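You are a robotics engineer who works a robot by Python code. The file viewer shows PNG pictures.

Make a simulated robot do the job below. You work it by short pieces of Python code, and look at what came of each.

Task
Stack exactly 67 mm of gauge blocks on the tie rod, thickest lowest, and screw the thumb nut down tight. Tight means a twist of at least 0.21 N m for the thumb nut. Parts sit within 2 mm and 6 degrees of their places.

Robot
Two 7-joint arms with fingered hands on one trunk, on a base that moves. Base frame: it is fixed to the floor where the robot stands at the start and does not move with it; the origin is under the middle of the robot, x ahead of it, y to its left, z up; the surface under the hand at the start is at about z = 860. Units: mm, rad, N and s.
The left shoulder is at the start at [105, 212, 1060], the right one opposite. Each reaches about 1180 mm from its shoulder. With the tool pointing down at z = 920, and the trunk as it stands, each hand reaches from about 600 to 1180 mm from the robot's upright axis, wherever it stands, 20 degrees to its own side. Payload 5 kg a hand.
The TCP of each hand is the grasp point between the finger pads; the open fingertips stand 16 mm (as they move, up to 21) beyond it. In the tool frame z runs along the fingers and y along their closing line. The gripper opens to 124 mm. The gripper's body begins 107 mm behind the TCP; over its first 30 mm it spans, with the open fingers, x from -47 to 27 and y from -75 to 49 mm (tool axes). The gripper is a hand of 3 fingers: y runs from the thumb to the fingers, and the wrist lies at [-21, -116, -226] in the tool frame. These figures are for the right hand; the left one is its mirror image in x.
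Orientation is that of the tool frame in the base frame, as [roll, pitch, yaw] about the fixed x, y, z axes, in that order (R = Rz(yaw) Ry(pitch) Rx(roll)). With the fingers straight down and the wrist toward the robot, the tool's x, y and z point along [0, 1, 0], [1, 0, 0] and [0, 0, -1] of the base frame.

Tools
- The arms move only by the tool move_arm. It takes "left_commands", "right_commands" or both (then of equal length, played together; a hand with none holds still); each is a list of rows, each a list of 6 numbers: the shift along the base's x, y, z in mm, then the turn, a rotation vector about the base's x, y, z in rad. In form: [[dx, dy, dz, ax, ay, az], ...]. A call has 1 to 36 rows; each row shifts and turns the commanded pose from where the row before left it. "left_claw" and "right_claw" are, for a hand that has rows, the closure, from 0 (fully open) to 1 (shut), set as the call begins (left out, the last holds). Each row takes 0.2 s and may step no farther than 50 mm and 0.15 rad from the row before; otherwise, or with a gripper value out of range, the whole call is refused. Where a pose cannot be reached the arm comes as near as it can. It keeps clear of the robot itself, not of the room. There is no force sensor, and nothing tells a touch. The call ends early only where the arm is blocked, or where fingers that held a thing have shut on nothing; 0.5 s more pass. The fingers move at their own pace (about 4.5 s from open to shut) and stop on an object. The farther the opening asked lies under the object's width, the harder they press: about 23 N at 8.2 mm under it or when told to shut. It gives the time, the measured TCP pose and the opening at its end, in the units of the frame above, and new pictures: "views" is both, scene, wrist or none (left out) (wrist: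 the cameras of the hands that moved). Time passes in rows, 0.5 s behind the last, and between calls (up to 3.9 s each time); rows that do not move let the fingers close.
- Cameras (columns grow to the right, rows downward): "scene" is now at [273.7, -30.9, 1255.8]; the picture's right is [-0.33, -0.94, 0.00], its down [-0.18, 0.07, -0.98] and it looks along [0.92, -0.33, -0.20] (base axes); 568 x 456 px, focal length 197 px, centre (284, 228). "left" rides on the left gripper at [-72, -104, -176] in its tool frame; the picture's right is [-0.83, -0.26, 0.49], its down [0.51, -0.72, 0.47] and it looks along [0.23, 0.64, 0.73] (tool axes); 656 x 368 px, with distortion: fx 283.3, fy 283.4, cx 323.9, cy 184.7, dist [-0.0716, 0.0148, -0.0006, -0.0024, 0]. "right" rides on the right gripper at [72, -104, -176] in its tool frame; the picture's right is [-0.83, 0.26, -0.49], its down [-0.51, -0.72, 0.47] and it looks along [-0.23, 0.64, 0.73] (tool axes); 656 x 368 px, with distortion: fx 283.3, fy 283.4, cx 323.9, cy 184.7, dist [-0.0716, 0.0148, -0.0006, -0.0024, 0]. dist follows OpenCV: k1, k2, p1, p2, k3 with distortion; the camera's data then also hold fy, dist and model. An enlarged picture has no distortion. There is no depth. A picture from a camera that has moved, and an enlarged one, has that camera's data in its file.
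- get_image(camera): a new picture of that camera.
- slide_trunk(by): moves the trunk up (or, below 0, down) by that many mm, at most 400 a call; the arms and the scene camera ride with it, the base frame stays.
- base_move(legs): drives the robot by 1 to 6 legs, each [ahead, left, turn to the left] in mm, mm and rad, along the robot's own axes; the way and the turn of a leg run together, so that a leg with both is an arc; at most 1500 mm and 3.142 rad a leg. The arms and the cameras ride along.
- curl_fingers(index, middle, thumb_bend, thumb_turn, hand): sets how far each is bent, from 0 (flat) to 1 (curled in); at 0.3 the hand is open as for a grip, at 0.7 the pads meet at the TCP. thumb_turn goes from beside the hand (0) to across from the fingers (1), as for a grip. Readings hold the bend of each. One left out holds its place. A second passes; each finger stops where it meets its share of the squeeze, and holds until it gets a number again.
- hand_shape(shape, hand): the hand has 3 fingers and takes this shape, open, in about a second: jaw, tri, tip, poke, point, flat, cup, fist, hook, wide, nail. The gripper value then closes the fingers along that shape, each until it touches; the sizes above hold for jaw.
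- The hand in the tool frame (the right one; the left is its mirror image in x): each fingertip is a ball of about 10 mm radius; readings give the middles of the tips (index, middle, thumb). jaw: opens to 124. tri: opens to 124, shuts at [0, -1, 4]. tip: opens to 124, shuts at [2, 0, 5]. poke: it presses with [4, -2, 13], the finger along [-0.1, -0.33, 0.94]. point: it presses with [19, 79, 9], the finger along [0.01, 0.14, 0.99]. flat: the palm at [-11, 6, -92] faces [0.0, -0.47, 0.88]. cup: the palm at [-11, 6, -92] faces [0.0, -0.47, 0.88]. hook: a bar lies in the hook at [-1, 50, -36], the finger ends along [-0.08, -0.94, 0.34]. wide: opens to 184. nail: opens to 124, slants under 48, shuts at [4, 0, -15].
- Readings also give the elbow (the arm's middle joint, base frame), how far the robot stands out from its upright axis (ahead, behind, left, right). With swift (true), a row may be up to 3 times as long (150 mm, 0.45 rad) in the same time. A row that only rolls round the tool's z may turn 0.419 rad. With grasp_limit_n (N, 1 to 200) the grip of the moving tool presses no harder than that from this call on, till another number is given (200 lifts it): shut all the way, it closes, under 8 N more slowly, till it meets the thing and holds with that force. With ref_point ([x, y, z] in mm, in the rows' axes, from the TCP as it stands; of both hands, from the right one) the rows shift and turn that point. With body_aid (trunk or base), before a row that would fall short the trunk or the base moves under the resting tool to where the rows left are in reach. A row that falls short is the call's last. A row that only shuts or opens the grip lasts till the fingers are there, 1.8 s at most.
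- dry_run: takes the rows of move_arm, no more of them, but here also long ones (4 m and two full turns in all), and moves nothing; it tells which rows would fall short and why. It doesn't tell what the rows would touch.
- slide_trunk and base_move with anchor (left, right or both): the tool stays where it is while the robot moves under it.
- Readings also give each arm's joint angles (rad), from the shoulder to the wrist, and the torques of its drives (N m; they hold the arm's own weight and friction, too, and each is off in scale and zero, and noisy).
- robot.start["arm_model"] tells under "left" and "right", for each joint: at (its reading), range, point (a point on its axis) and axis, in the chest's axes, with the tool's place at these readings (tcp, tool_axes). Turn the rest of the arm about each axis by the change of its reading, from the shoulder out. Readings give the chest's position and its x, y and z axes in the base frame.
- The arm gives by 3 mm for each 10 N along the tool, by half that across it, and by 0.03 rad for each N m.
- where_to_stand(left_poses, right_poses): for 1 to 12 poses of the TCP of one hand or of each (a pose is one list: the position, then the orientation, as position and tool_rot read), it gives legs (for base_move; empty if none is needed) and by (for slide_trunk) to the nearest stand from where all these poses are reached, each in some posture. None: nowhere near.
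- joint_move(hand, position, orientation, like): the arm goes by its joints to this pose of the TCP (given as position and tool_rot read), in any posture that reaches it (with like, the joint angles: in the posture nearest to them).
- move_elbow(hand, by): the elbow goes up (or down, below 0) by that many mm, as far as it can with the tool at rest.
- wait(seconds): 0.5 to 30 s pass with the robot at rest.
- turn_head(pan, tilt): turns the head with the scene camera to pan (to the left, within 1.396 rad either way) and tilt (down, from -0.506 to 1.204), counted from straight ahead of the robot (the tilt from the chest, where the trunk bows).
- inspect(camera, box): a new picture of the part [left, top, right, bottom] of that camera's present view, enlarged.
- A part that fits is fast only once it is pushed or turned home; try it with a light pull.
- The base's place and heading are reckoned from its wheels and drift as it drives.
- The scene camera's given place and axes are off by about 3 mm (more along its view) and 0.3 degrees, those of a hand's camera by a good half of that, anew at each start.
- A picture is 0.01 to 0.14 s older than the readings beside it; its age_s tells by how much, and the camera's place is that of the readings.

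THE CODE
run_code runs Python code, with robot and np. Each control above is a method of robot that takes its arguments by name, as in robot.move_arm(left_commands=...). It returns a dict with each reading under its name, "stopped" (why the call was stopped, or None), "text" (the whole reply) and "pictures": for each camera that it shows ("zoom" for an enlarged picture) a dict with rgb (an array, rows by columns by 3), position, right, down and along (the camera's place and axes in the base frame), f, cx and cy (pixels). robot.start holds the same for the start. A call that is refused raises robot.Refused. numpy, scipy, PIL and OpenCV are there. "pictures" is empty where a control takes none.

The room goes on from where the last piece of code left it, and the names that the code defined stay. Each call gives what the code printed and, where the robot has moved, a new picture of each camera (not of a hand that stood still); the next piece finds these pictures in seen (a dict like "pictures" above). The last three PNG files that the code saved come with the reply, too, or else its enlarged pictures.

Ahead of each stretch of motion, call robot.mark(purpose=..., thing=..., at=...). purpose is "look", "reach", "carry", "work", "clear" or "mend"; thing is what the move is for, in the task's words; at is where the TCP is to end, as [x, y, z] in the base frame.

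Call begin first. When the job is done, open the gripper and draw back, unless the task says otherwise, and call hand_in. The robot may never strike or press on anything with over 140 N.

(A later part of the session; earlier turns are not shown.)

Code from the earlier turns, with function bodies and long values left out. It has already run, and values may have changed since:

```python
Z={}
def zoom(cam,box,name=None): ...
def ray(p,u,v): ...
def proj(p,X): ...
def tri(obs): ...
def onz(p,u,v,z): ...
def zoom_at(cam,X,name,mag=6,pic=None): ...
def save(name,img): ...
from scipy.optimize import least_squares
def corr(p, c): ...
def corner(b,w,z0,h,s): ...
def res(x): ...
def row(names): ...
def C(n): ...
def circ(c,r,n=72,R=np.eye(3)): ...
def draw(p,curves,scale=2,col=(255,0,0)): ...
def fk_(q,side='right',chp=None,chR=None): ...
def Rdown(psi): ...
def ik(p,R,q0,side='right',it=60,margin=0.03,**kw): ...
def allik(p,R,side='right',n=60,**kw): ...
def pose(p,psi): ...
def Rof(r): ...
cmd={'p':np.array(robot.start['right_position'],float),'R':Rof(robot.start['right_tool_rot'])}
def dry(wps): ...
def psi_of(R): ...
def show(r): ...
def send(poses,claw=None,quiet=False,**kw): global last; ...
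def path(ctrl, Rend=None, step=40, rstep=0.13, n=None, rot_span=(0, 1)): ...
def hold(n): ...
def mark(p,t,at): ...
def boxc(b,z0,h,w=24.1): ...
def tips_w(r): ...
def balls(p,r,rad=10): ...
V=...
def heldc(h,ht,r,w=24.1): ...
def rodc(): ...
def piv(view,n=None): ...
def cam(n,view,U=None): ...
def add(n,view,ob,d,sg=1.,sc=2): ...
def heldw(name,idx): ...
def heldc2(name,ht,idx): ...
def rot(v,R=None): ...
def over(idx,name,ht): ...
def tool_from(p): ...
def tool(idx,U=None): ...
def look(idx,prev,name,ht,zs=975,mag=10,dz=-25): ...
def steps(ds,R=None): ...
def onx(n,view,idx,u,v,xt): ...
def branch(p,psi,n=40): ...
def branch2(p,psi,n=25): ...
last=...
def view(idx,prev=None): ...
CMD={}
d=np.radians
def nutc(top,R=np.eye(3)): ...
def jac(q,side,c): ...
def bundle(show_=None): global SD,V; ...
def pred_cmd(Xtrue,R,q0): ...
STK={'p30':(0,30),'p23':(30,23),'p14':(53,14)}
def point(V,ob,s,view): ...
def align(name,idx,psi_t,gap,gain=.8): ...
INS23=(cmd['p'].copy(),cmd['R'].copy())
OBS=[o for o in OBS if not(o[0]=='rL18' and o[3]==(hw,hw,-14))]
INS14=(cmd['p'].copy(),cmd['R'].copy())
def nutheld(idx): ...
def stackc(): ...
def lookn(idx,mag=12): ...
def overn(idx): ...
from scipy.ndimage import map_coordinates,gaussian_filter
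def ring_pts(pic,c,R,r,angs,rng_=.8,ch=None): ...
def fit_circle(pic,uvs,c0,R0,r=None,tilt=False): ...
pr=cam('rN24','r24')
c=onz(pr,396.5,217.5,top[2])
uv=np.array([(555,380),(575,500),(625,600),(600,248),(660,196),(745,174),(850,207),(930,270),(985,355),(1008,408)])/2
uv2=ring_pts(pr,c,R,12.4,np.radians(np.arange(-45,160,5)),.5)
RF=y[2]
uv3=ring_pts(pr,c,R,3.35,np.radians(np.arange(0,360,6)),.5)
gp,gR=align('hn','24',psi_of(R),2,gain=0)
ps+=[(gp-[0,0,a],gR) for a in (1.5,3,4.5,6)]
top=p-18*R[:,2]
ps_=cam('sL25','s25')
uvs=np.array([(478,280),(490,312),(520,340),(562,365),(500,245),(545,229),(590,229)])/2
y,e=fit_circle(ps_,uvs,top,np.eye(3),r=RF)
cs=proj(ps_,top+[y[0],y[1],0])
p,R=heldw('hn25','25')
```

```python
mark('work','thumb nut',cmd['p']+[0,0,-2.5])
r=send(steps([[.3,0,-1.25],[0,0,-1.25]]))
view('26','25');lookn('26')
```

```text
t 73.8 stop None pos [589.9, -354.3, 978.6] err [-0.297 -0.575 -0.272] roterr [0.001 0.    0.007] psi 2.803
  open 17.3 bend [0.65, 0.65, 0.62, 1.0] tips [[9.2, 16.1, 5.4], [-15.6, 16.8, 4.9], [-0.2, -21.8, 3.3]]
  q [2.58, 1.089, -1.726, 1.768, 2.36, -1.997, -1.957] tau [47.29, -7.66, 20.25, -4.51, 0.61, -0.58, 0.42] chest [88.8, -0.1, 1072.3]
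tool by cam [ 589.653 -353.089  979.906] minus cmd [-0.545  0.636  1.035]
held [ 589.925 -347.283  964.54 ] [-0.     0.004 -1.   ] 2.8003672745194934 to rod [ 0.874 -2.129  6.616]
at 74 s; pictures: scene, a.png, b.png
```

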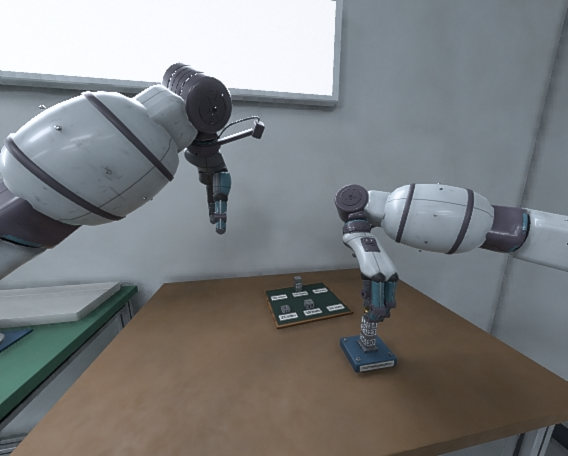

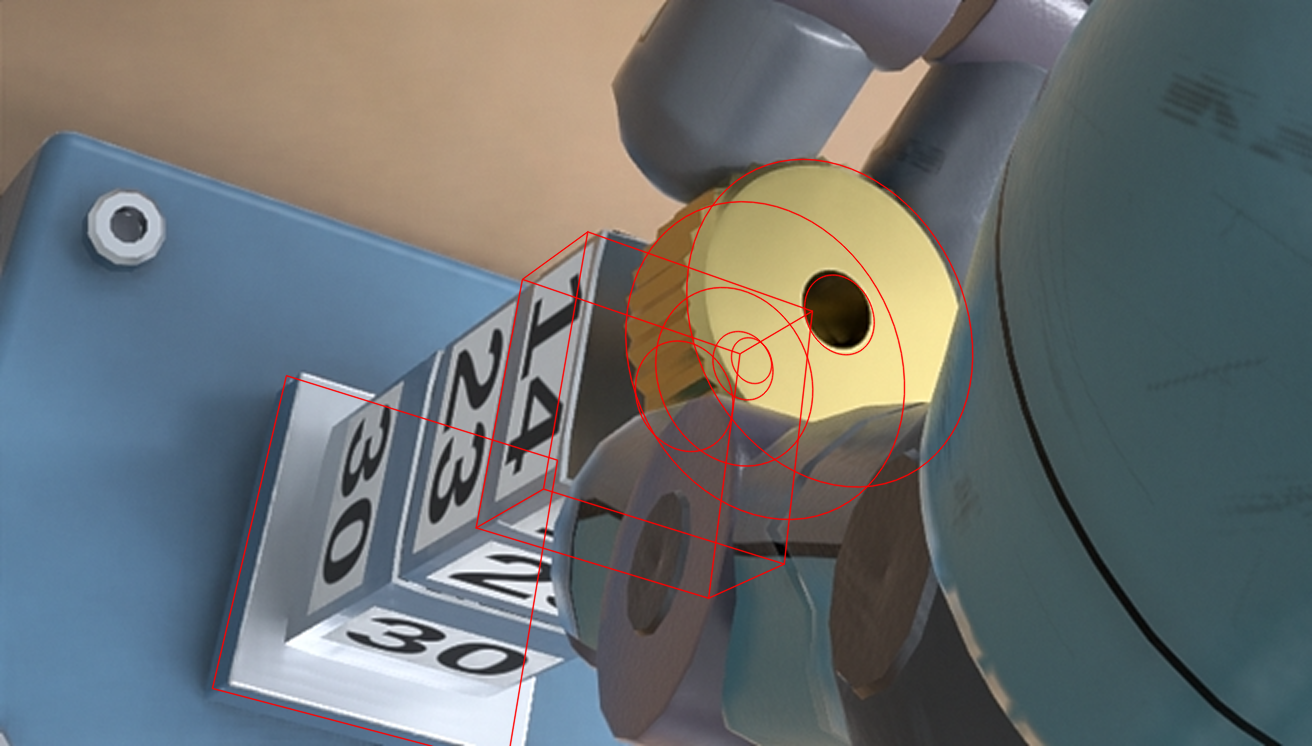

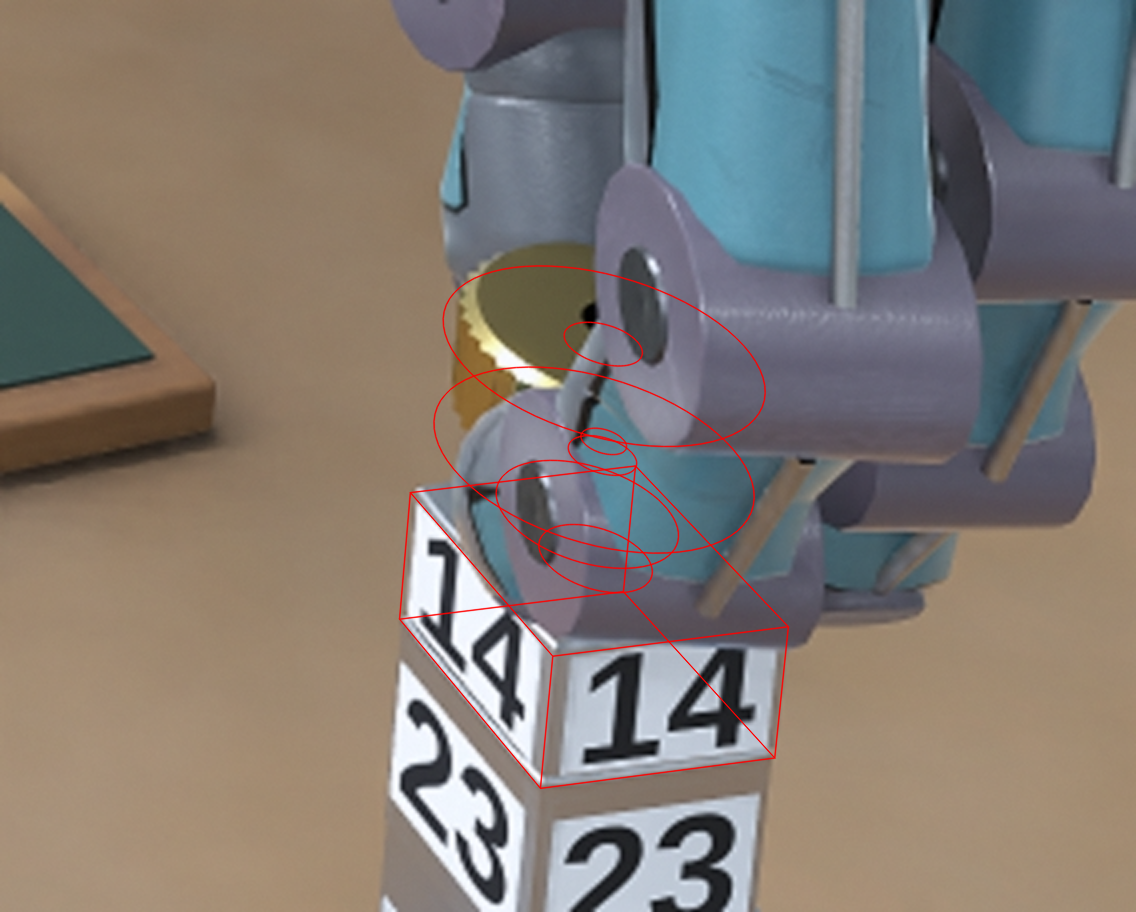

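```python
r=send(steps([[0,0,-1],[0,0,-1]]))
view('27','24');lookn('27')
for f,c in zip('ab','rs'): save(f,draw(Z[c+'L27'],[]))
```

```text
t 74.6 stop None pos [590.4, -352.9, 977.5] err [0.203 0.825 0.628] roterr [0.001 0.001 0.007] psi 2.803
  open 17.3 bend [0.65, 0.65, 0.62, 1.0] tips [[9.2, 16.1, 5.4], [-15.6, 16.8, 4.9], [-0.2, -21.8, 3.3]]
  q [2.576, 1.089, -1.726, 1.77, 2.358, -1.995, -1.957] tau [46.18, -7.99, 20.07, -4.17, 0.51, -0.49, 0.42] chest [88.8, -0.1, 1072.4]
tool by cam [ 590.107 -354.716  978.461] minus cmd [-0.091 -0.991  1.59 ]
held [ 590.659 -350.357  962.955] [-0.001  0.001 -1.   ] 2.8006477729121912 to rod [0.14  0.946 8.201]
at 75 s; pictures: scene, a.png, b.png
```

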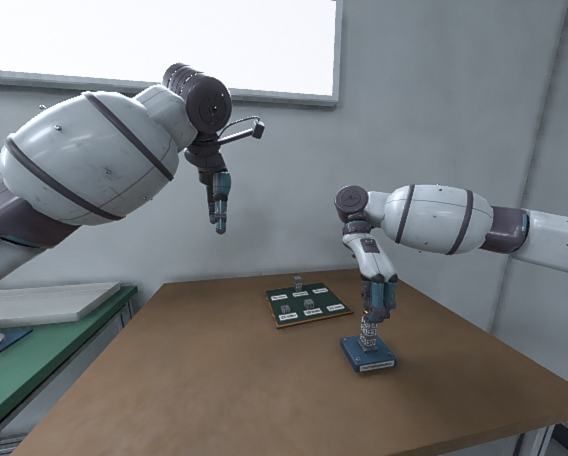

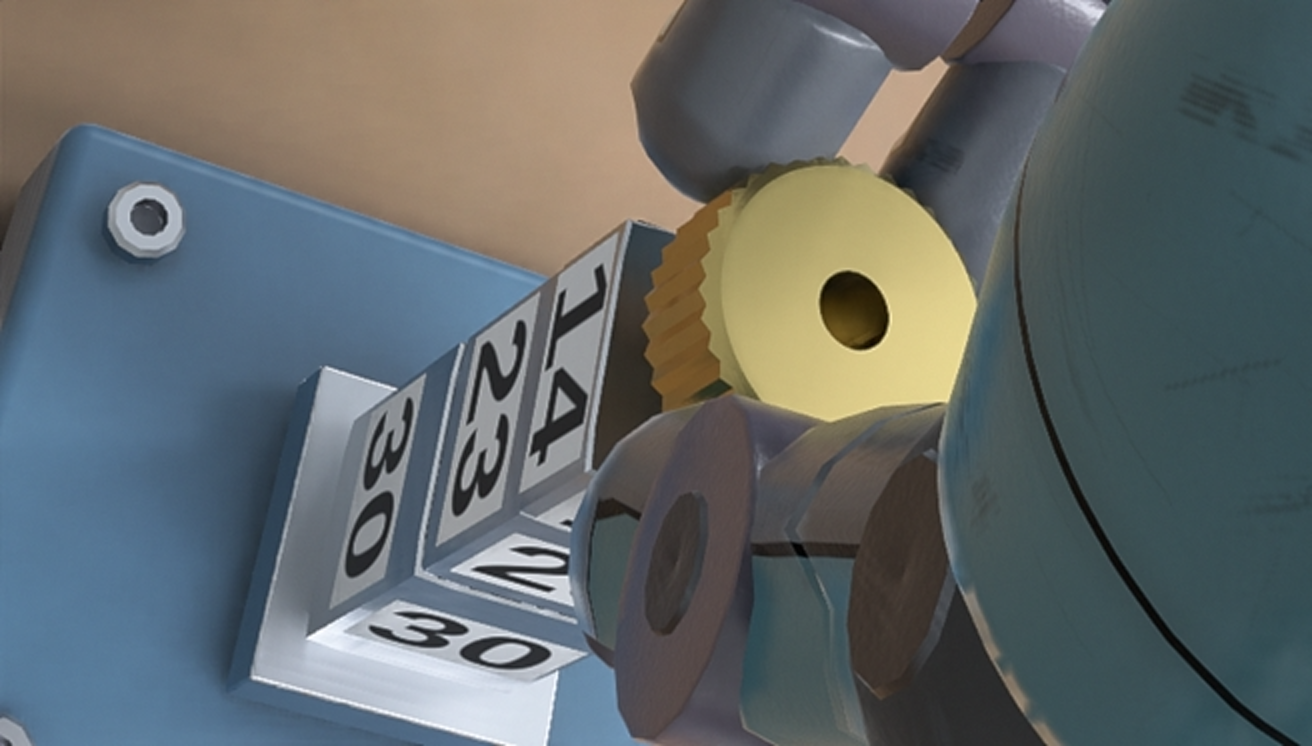

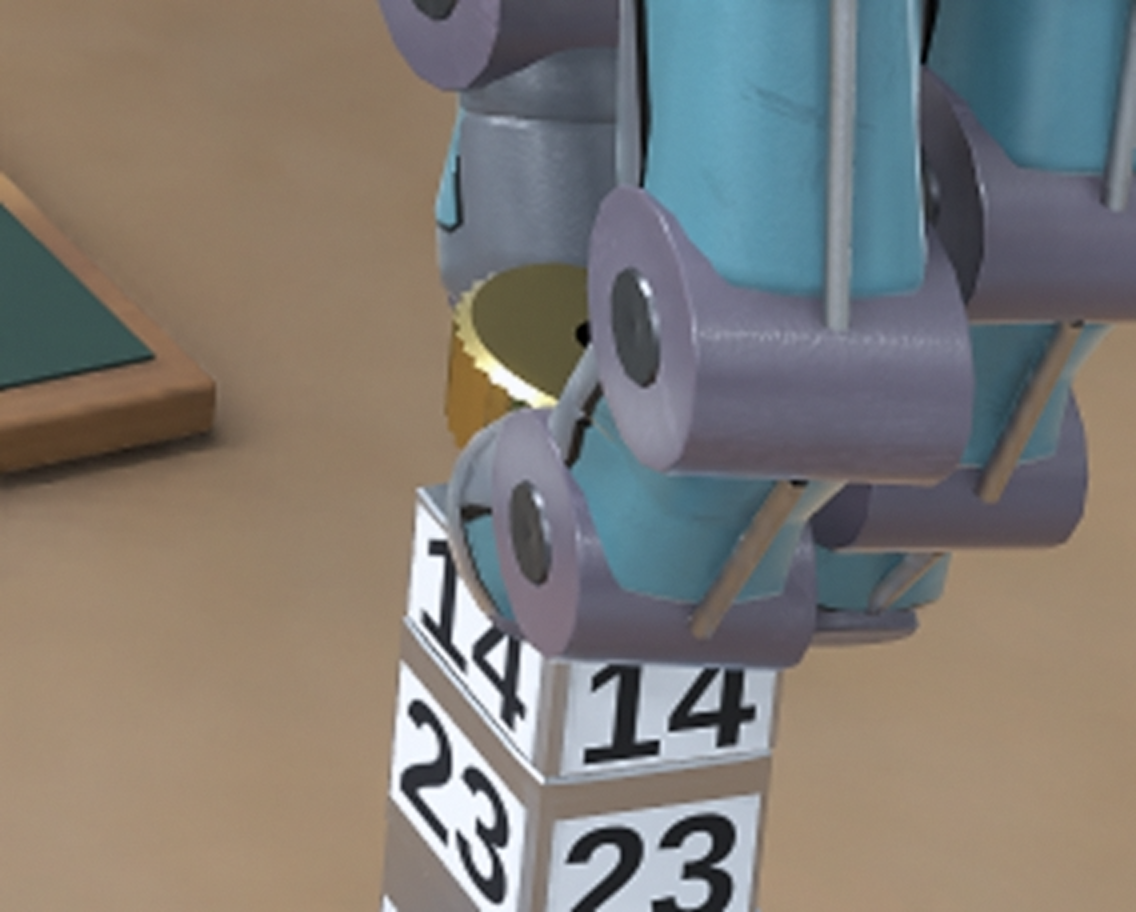

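```python
r=send(steps([[0,0,-1],[0,0,-1],[0,0,-1]]))
view('28','24');lookn('28')
for f,c in zip('ab','rs'): save(f,draw(Z[c+'L28'],[]))
```

```text
t 75.5 stop None pos [589.6, -353.0, 976.6] err [-0.597  0.725  2.728] roterr [ 0.003 -0.001  0.007] psi 2.803
  open 18.3 bend [0.66, 0.66, 0.62, 1.0] tips [[9.2, 16.1, 5.4], [-15.6, 16.8, 4.9], [-0.2, -21.8, 3.3]]
  q [2.573, 1.091, -1.724, 1.772, 2.356, -1.993, -1.957] tau [41.42, -7.72, 16.98, -2.91, 0.19, -0.2, 0.33] chest [88.4, 0.1, 1072.4]
tool by cam [ 590.017 -353.14   977.974] minus cmd [-0.18   0.585  4.102]
held [ 590.597 -348.778  962.471] [ 0.     0.002 -1.   ] 2.8001969377762954 to rod [ 0.202 -0.633  8.685]
at 75 s; pictures: scene, a.png, b.png
```

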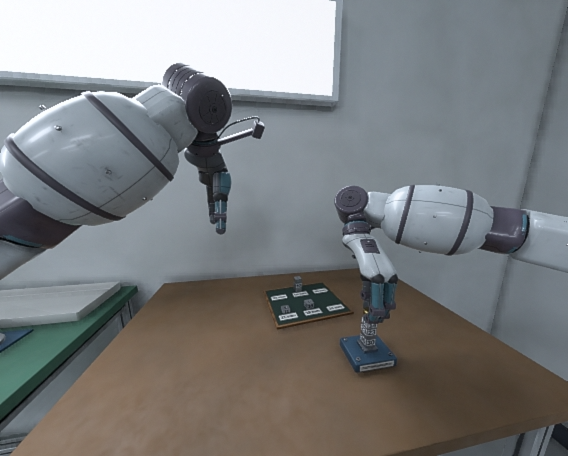

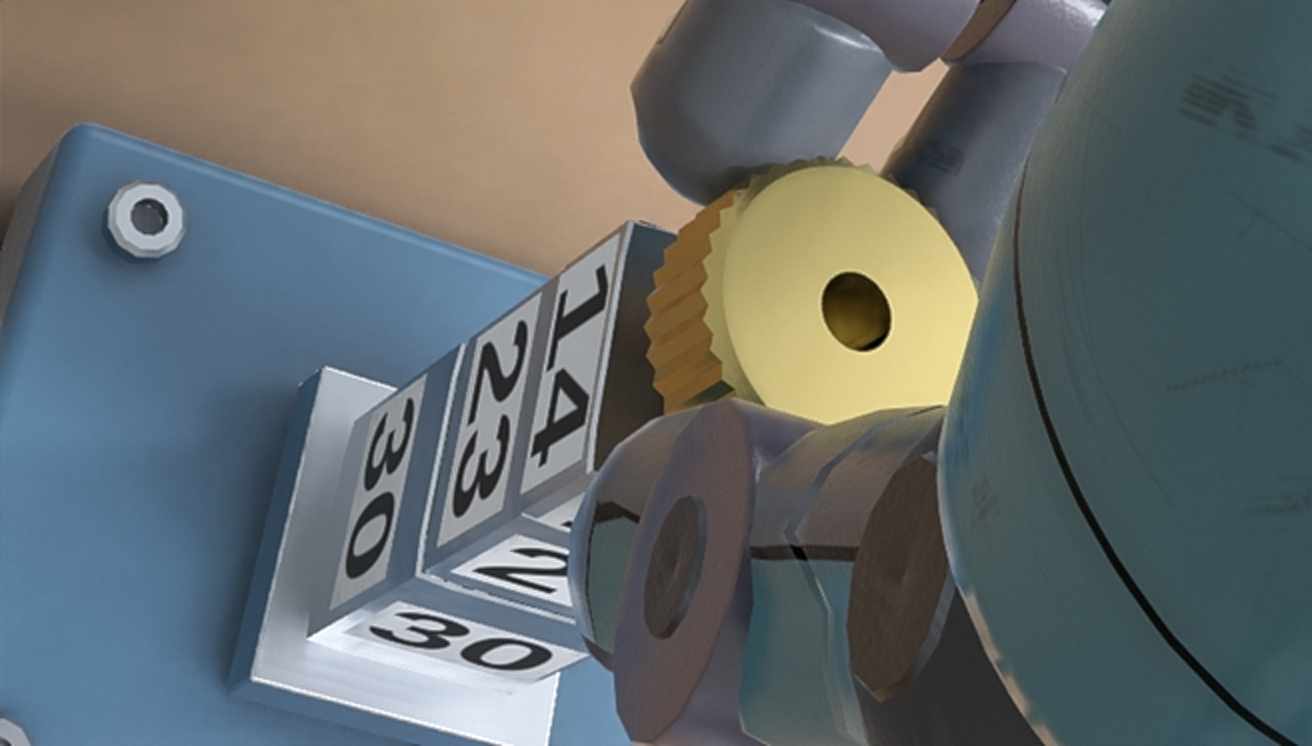

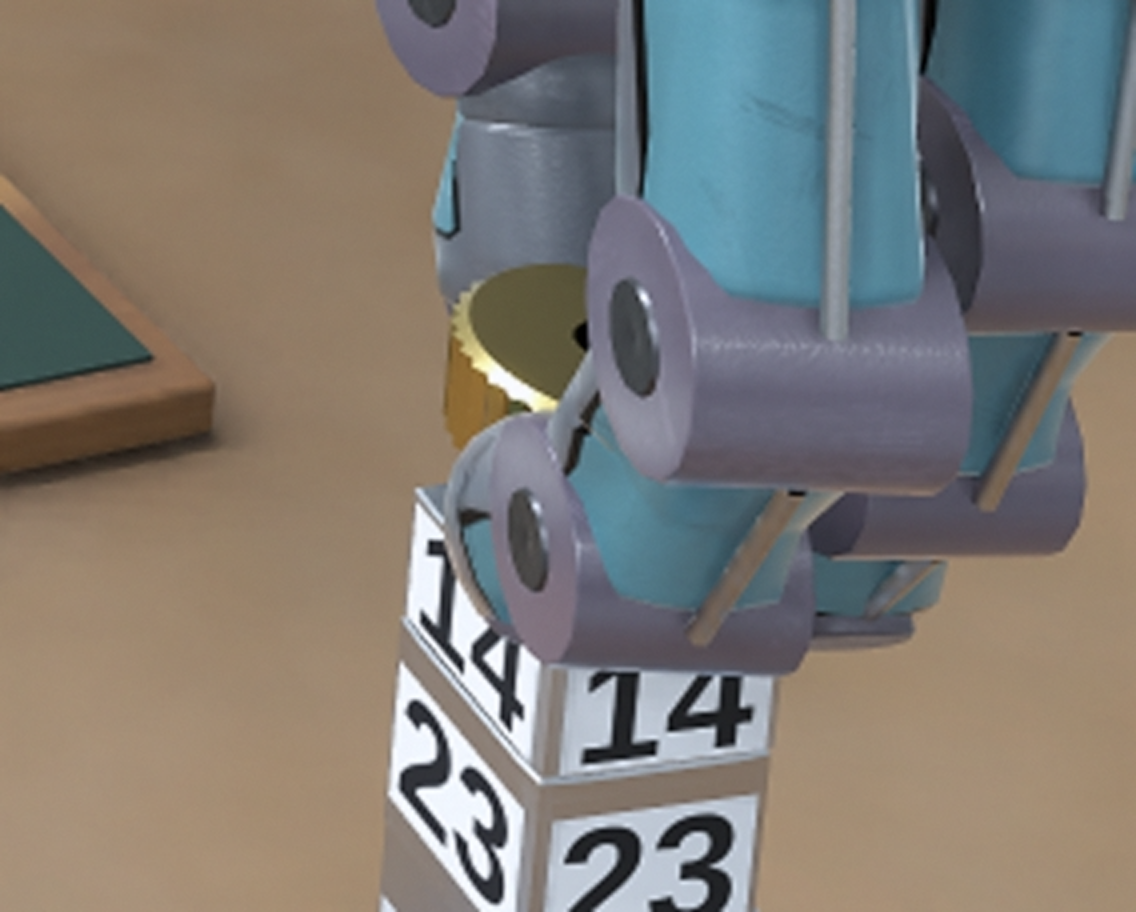

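```python
HN=np.array([-4.3,0,0.])
print('C now',cmd['p']+cmd['R']@HN)
for k,I in (('h14',INS14),('h23',INS23)): print(k,I[0]+I[1]@V[k][:3])
q=np.array(last['right_joint angles']);EP={}
for a in range(160,-81,-20):
    q,ok=ik(cmd['p'],Rdown(d(a)),q,margin=0.0);EP[a]=jac(q,'right',cmd['p'])@V['dqr'];print(a,ok,EP[a])
from scipy.interpolate import PchipInterpolator
CM={160:np.array([591.8,-349.7,0]),80:np.array([591.7,-349.7,0]),0:np.array([590.7,-349.7,0]),-80:np.array([590.7,-349.7,0])}
def screw_pose(a,z):
    ks=sorted(CM);c=PchipInterpolator(ks,np.array([CM[k] for k in ks]))(np.clip(a,ks[0],ks[-1]))
    ke=sorted(EP);e=np.array([np.interp(a,ke,[EP[k][i] for k in ke]) for i in (3,4,5)])
    R=Rdown(d(a));return c+[0,0,z]-R@HN,rot(-e,R)
ST={'a':160.,'z':cmd['p'][2],'turned':0.}
def arc(a1,z1,step=8.2,ease=True):
    a0,z0=ST['a'],ST['z']
    for m in range(1,37):
        w=np.minimum(1,np.minimum(np.arange(1,m+1),np.arange(m,0,-1))/2.) if ease else np.ones(m)
        s=np.cumsum(w)/w.sum()
        if w.max()/w.sum()*abs(a1-a0)<=step:break
    off=cmd['p']-screw_pose(a0,z0)[0]
    out=[]
    for i,b in enumerate(s):
        p,R=screw_pose(a0+(a1-a0)*b,z0+(z1-z0)*b);out.append((p+off*max(0,1-(i+1)/min(3,m)),R))
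    ST.update(a=a1,z=z1);return out
ZC=cmd['p'][2]+2.7 # commanded height of first touch on the thread
ST['z']=ZC-1.3
mark('work','thumb nut',screw_pose(-70,ZC-2)[0])
r=send(arc(80,ZC-1.3-80/360));ST['turned']+=80
view('29','18');lookn('29')
```

```text
C now [ 591.652 -349.679  973.868]
h14 [ 591.799 -349.178  962.554]
h23 [ 591.441 -349.156  961.105]
160 True [-0.044  0.105  1.283  0.001 -0.002 -0.003]
140 True [-0.028  0.148  1.335  0.001 -0.001 -0.003]
120 True [-0.007  0.193  1.374  0.001 -0.001 -0.003]
100 True [ 0.011  0.241  1.399  0.002 -0.001 -0.003]
80 True [ 0.023  0.296  1.404  0.003 -0.001 -0.003]
60 True [ 0.025  0.358  1.386  0.003 -0.001 -0.003]
40 True [ 0.018  0.421  1.333  0.004 -0.002 -0.002]
20 True [ 0.012  0.459  1.243  0.004 -0.002 -0.002]
0 True [ 0.017  0.45   1.132  0.004 -0.002 -0.002]
-20 True [ 0.033  0.388  1.033  0.004 -0.002 -0.001]
-40 True [ 0.05   0.29   0.969  0.003 -0.003 -0.002]
-60 True [ 0.058  0.185  0.945  0.003 -0.003 -0.002]
-80 True [ 0.038  0.12   0.927  0.002 -0.003 -0.002]
t 78.0 stop None pos [587.9, -348.9, 977.3] err [0.435 0.053 2.251] roterr [ 0.004 -0.003  0.004] psi 1.403
  open 17.2 bend [0.66, 0.66, 0.63, 1.0] tips [[9.2, 16.1, 5.4], [-16.3, 16.8, 4.6], [1.2, -22.0, 1.9]]
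  q [2.609, 1.401, -1.689, 1.979, 2.204, -1.333, -0.817] tau [30.93, -10.49, 18.67, -2.68, 0.88, 0.08, 0.39] chest [88.6, 0.7, 1073.9]
tool by cam [ 587.964 -348.883  978.148] minus cmd [0.498 0.07  3.098]
held [ 591.475 -349.753  962.75 ] [ 0.002  0.004 -1.   ] 1.4011590730759265 to rod [-0.677  0.342  8.406]
at 78 s; pictures: scene, right, a.png, b.png
```

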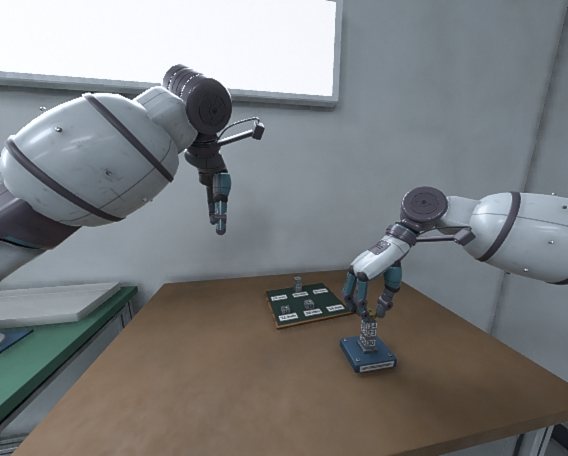

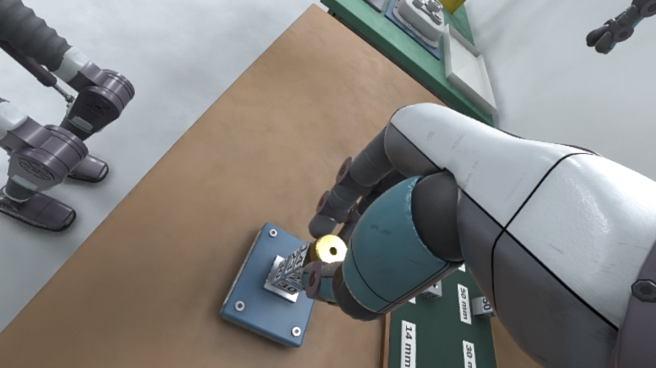

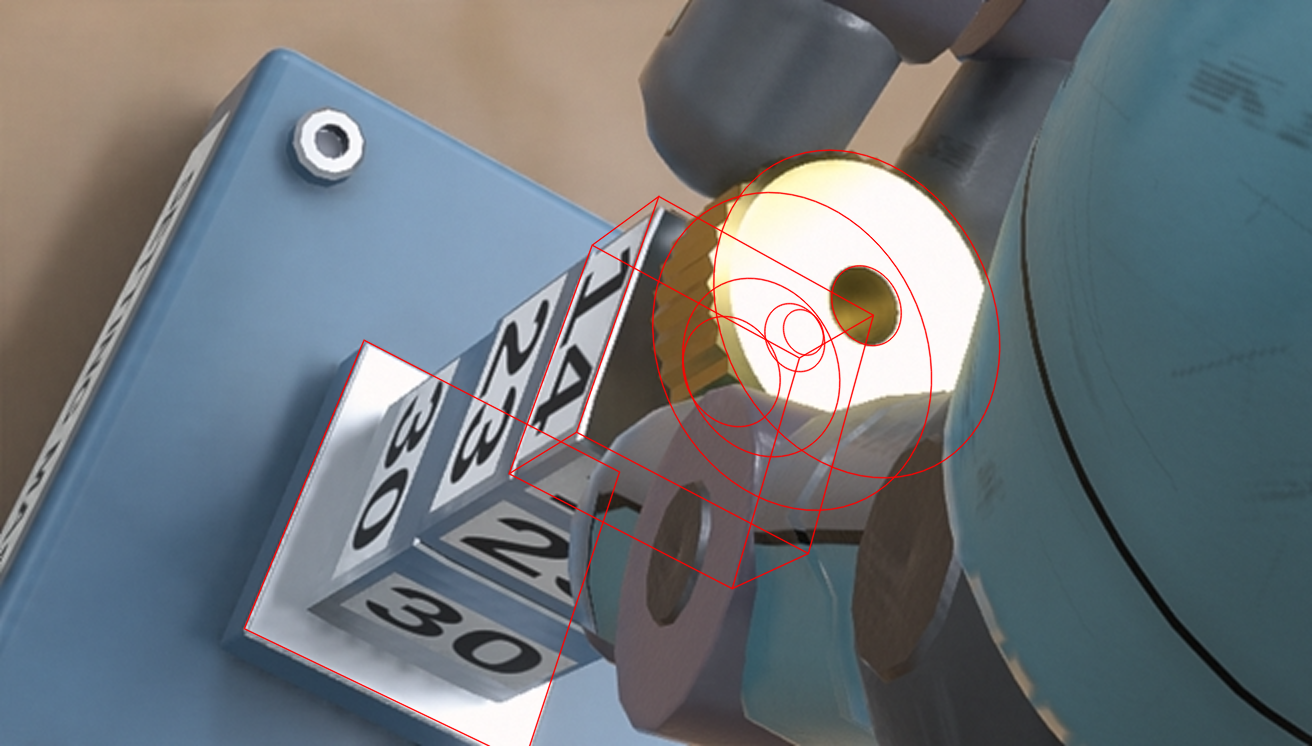

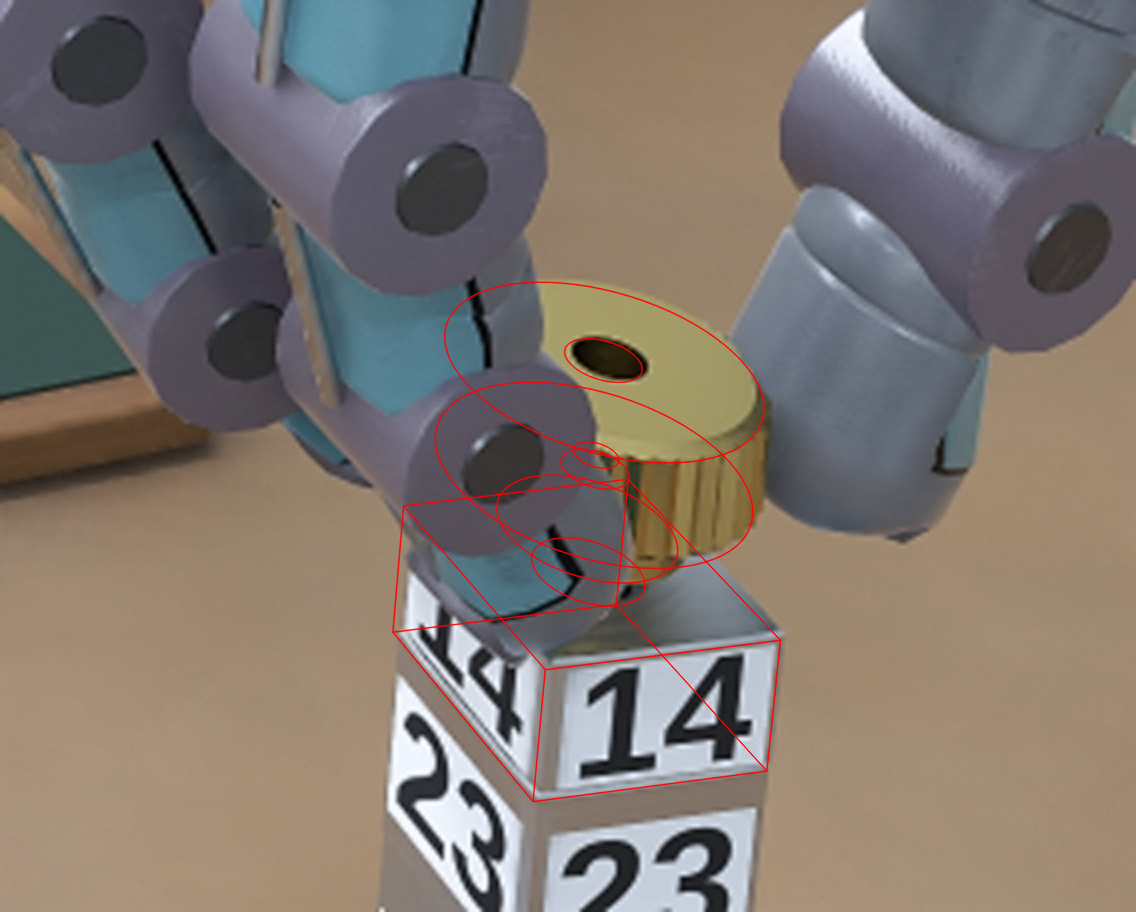

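```python
zoom_at('scene',[591,-350,966],'sN29',mag=24);zoom_at('scene',[591,-350,920],'sF29',mag=6.5)
def allstack(): return sum([boxc(V[k],V['rod'][4]+STK[k][0],STK[k][1]) for k in STK],[])+[boxc(V['rod'],V['rod'][4],0,V['rod'][3])[0]]
save('a',draw(cam('sN29','s29'),[]));save('b',draw(cam('sF29','s29'),allstack()))
zoom_at('right',[591,-350,972],'rN29',mag=8);save('c',draw(Z['rN29'],[]))
```

```text
at 78 s; pictures: a.png, b.png, c.png
```

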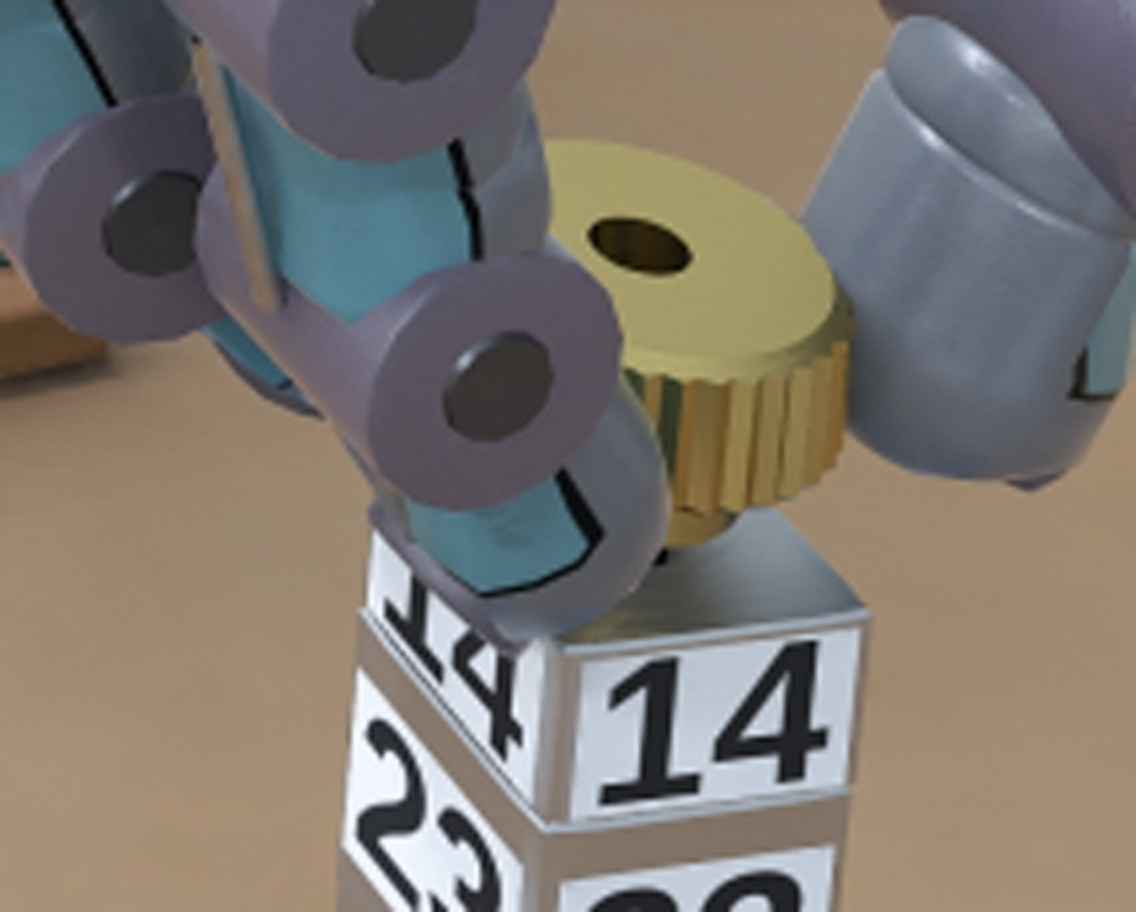

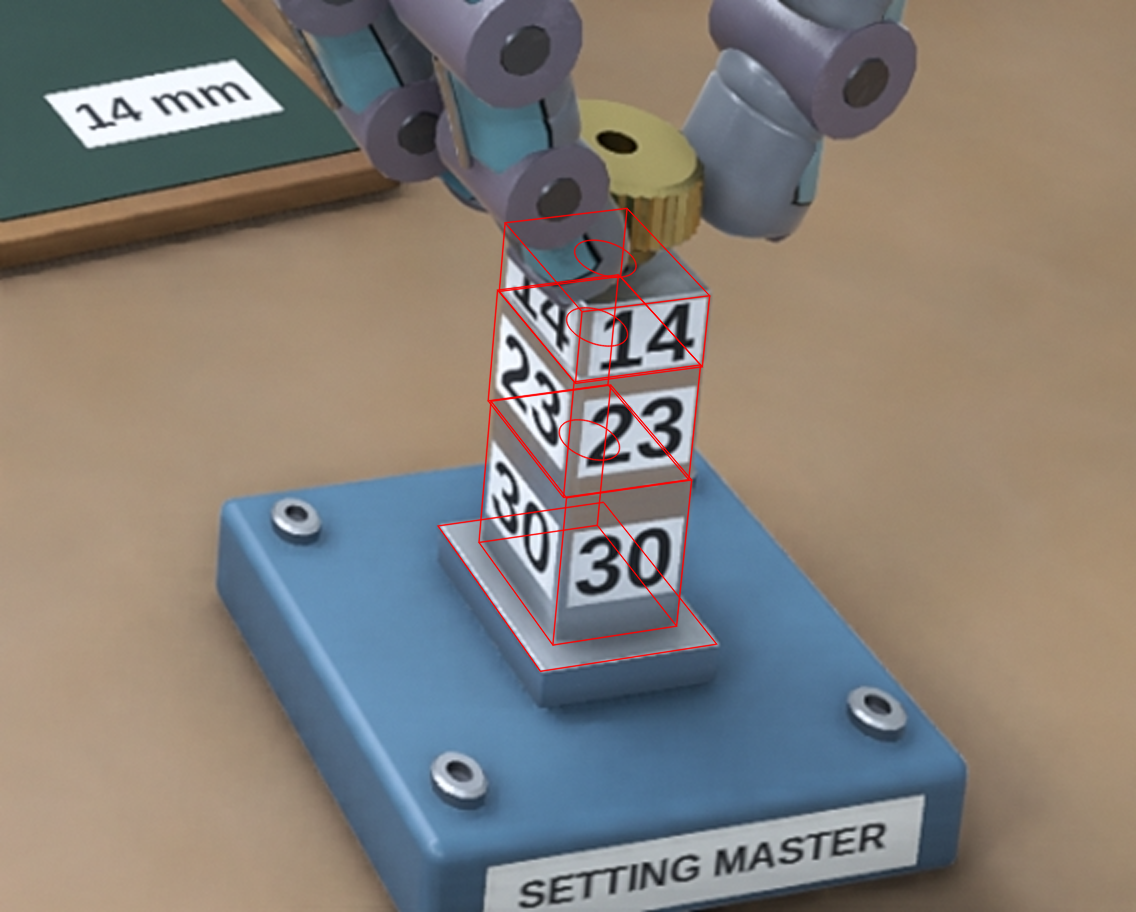

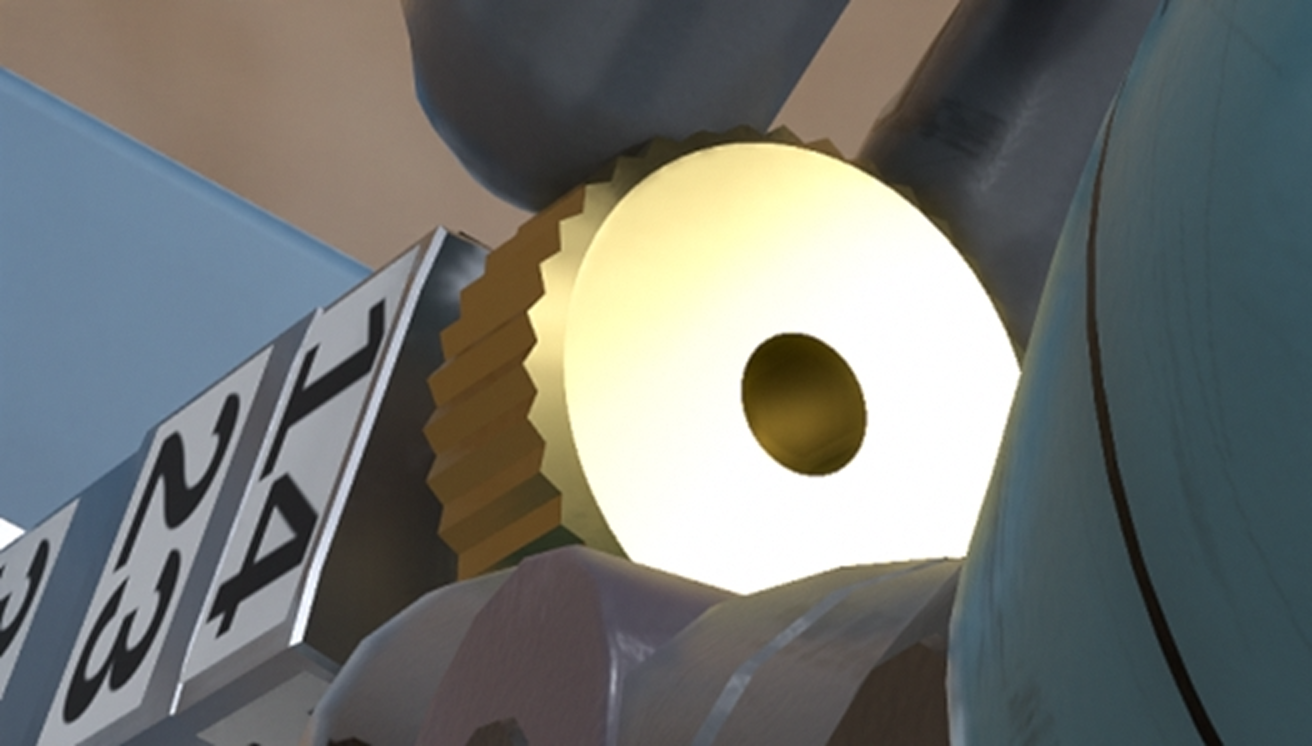

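```python
def nut_gap(n,hole,cor,sc=2):
    pic=corr(Z[n],V['cs']);zt=V['rod'][4]+67
    X=corner(V['p14'],V['wz'][0],zt,0,(-1,-1,0));sh=np.array(cor)/sc-proj(pic,X)
    uv=np.array(hole)/sc-sh;zs=np.linspace(-3,15,1801)
    P_=proj(pic,np.stack([V['rod'][0]+0*zs,V['rod'][1]+0*zs,zt+18+zs],1));e=np.linalg.norm(P_-uv,axis=1);i=np.argmin(e)
    return zs[i],e[i]
print(nut_gap('sN29',(640,245),(871,613)))
CM[0]=np.array([591.6,-349.8,0]);CM[-80]=np.array([591.6,-349.7,0])
ps=arc(0,ST['z']-80/360);print(dry(ps))
r=send(ps);ST['turned']+=80
view('30','18');lookn('30')
```

```text
(np.float64(4.11), np.float64(0.7952219118974378))
every row is in reach
right fingertips at the last pose, as now bent (base frame): [[607.0, -336.0, 970.0], [608.0, -361.0, 970.0], [569.0, -344.0, 972.0]]
t 80.6 stop None pos [591.4, -345.6, 976.7] err [-0.2   -0.1    1.873] roterr [-0.003 -0.007  0.004] psi 0.005
  open 17.0 bend [0.66, 0.65, 0.63, 1.0] tips [[9.2, 16.1, 5.4], [-16.3, 16.8, 4.6], [1.2, -22.0, 1.9]]
  q [2.59, 1.463, -1.58, 2.342, 1.342, -1.388, 0.894] tau [24.23, -9.92, 15.86, -4.43, -0.61, 0.62, 0.34] chest [88.6, 0.7, 1073.9]
tool by cam [ 592.696 -346.084  977.292] minus cmd [ 1.096 -0.584  2.464]
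held [ 591.928 -351.144  961.905] [ 0.007 -0.004 -1.   ] 0.002905297531658417 to rod [-1.129  1.733  9.252]
at 81 s; pictures: scene, right, a.png, b.png
```

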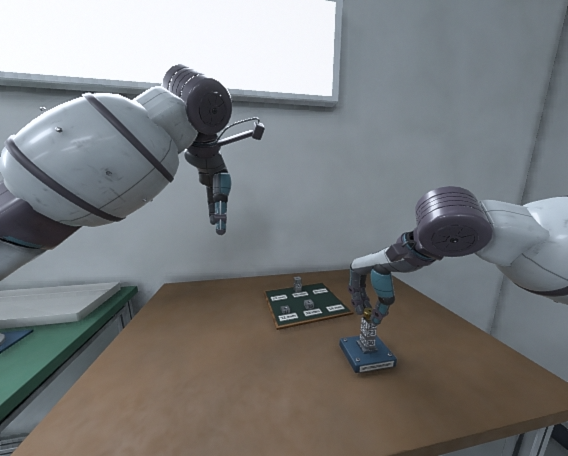

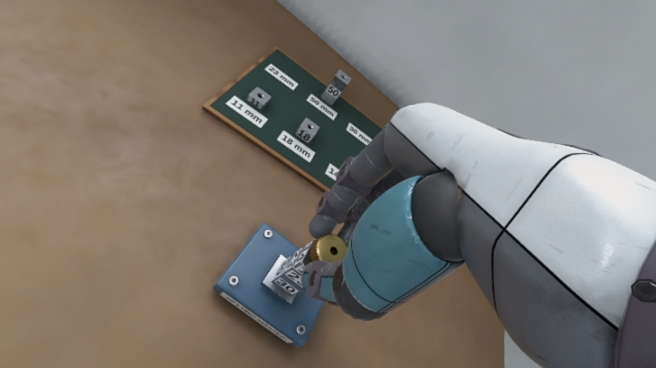

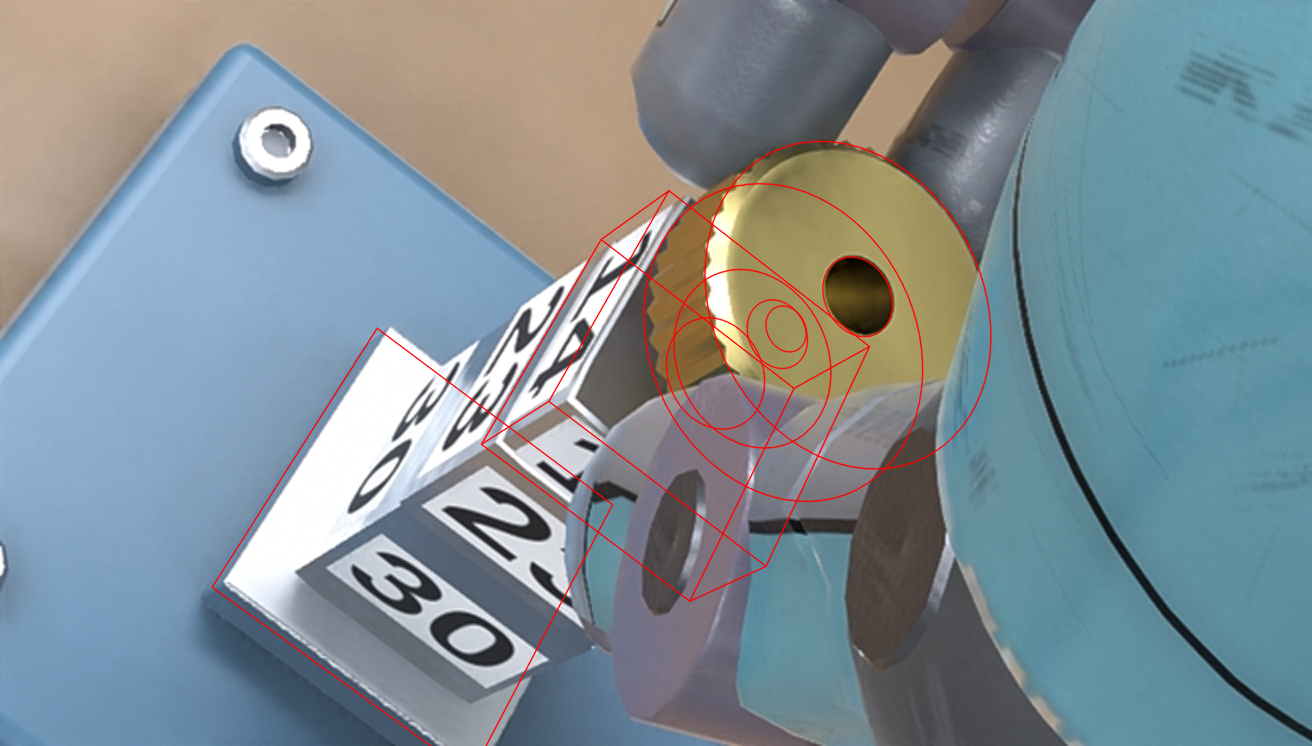

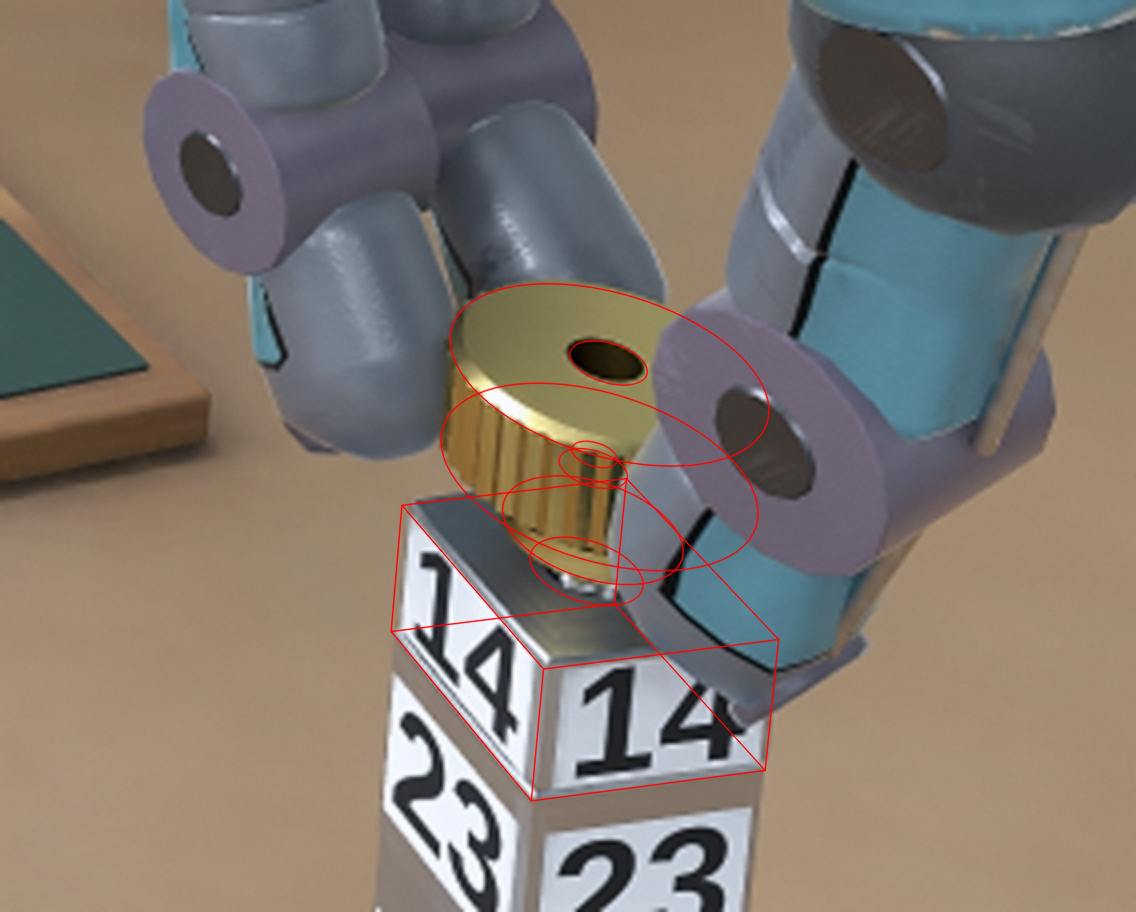

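```python
ps=arc(-70,ST['z']+0.3);t=dry(ps);print(t)
if t.startswith('every'):
    r=send(ps);ST['turned']+=70
    view('31','18');lookn('31')
    for f,c in zip('ab','rs'): save(f,draw(Z[c+'L31'],[]))
```

```text
every row is in reach
right fingertips at the last pose, as now bent (base frame): [[609.0, -360.0, 970.0], [586.0, -370.0, 970.0], [589.0, -327.0, 972.0]]
t 83.0 stop None pos [595.5, -347.8, 976.0] err [-0.141  0.453  0.873] roterr [-0.003 -0.007  0.004] psi -1.216
  open 17.8 bend [0.65, 0.65, 0.63, 1.0] tips [[9.2, 16.1, 5.4], [-16.1, 18.0, 4.4], [0.1, -21.3, 2.9]]
  q [2.813, 1.121, -1.881, 2.272, 1.396, -2.012, 2.213] tau [35.79, -11.86, 15.52, -5.83, -0.61, -0.33, 0.36] chest [88.7, 0.0, 1072.0]
tool by cam [ 595.553 -348.452  976.869] minus cmd [-0.088 -0.199  1.742]
held [ 590.238 -350.645  961.446] [ 0.004 -0.001 -1.   ] -1.2198770992773156 to rod [0.561 1.234 9.71 ]
at 83 s; pictures: scene, right, a.png, b.png
```

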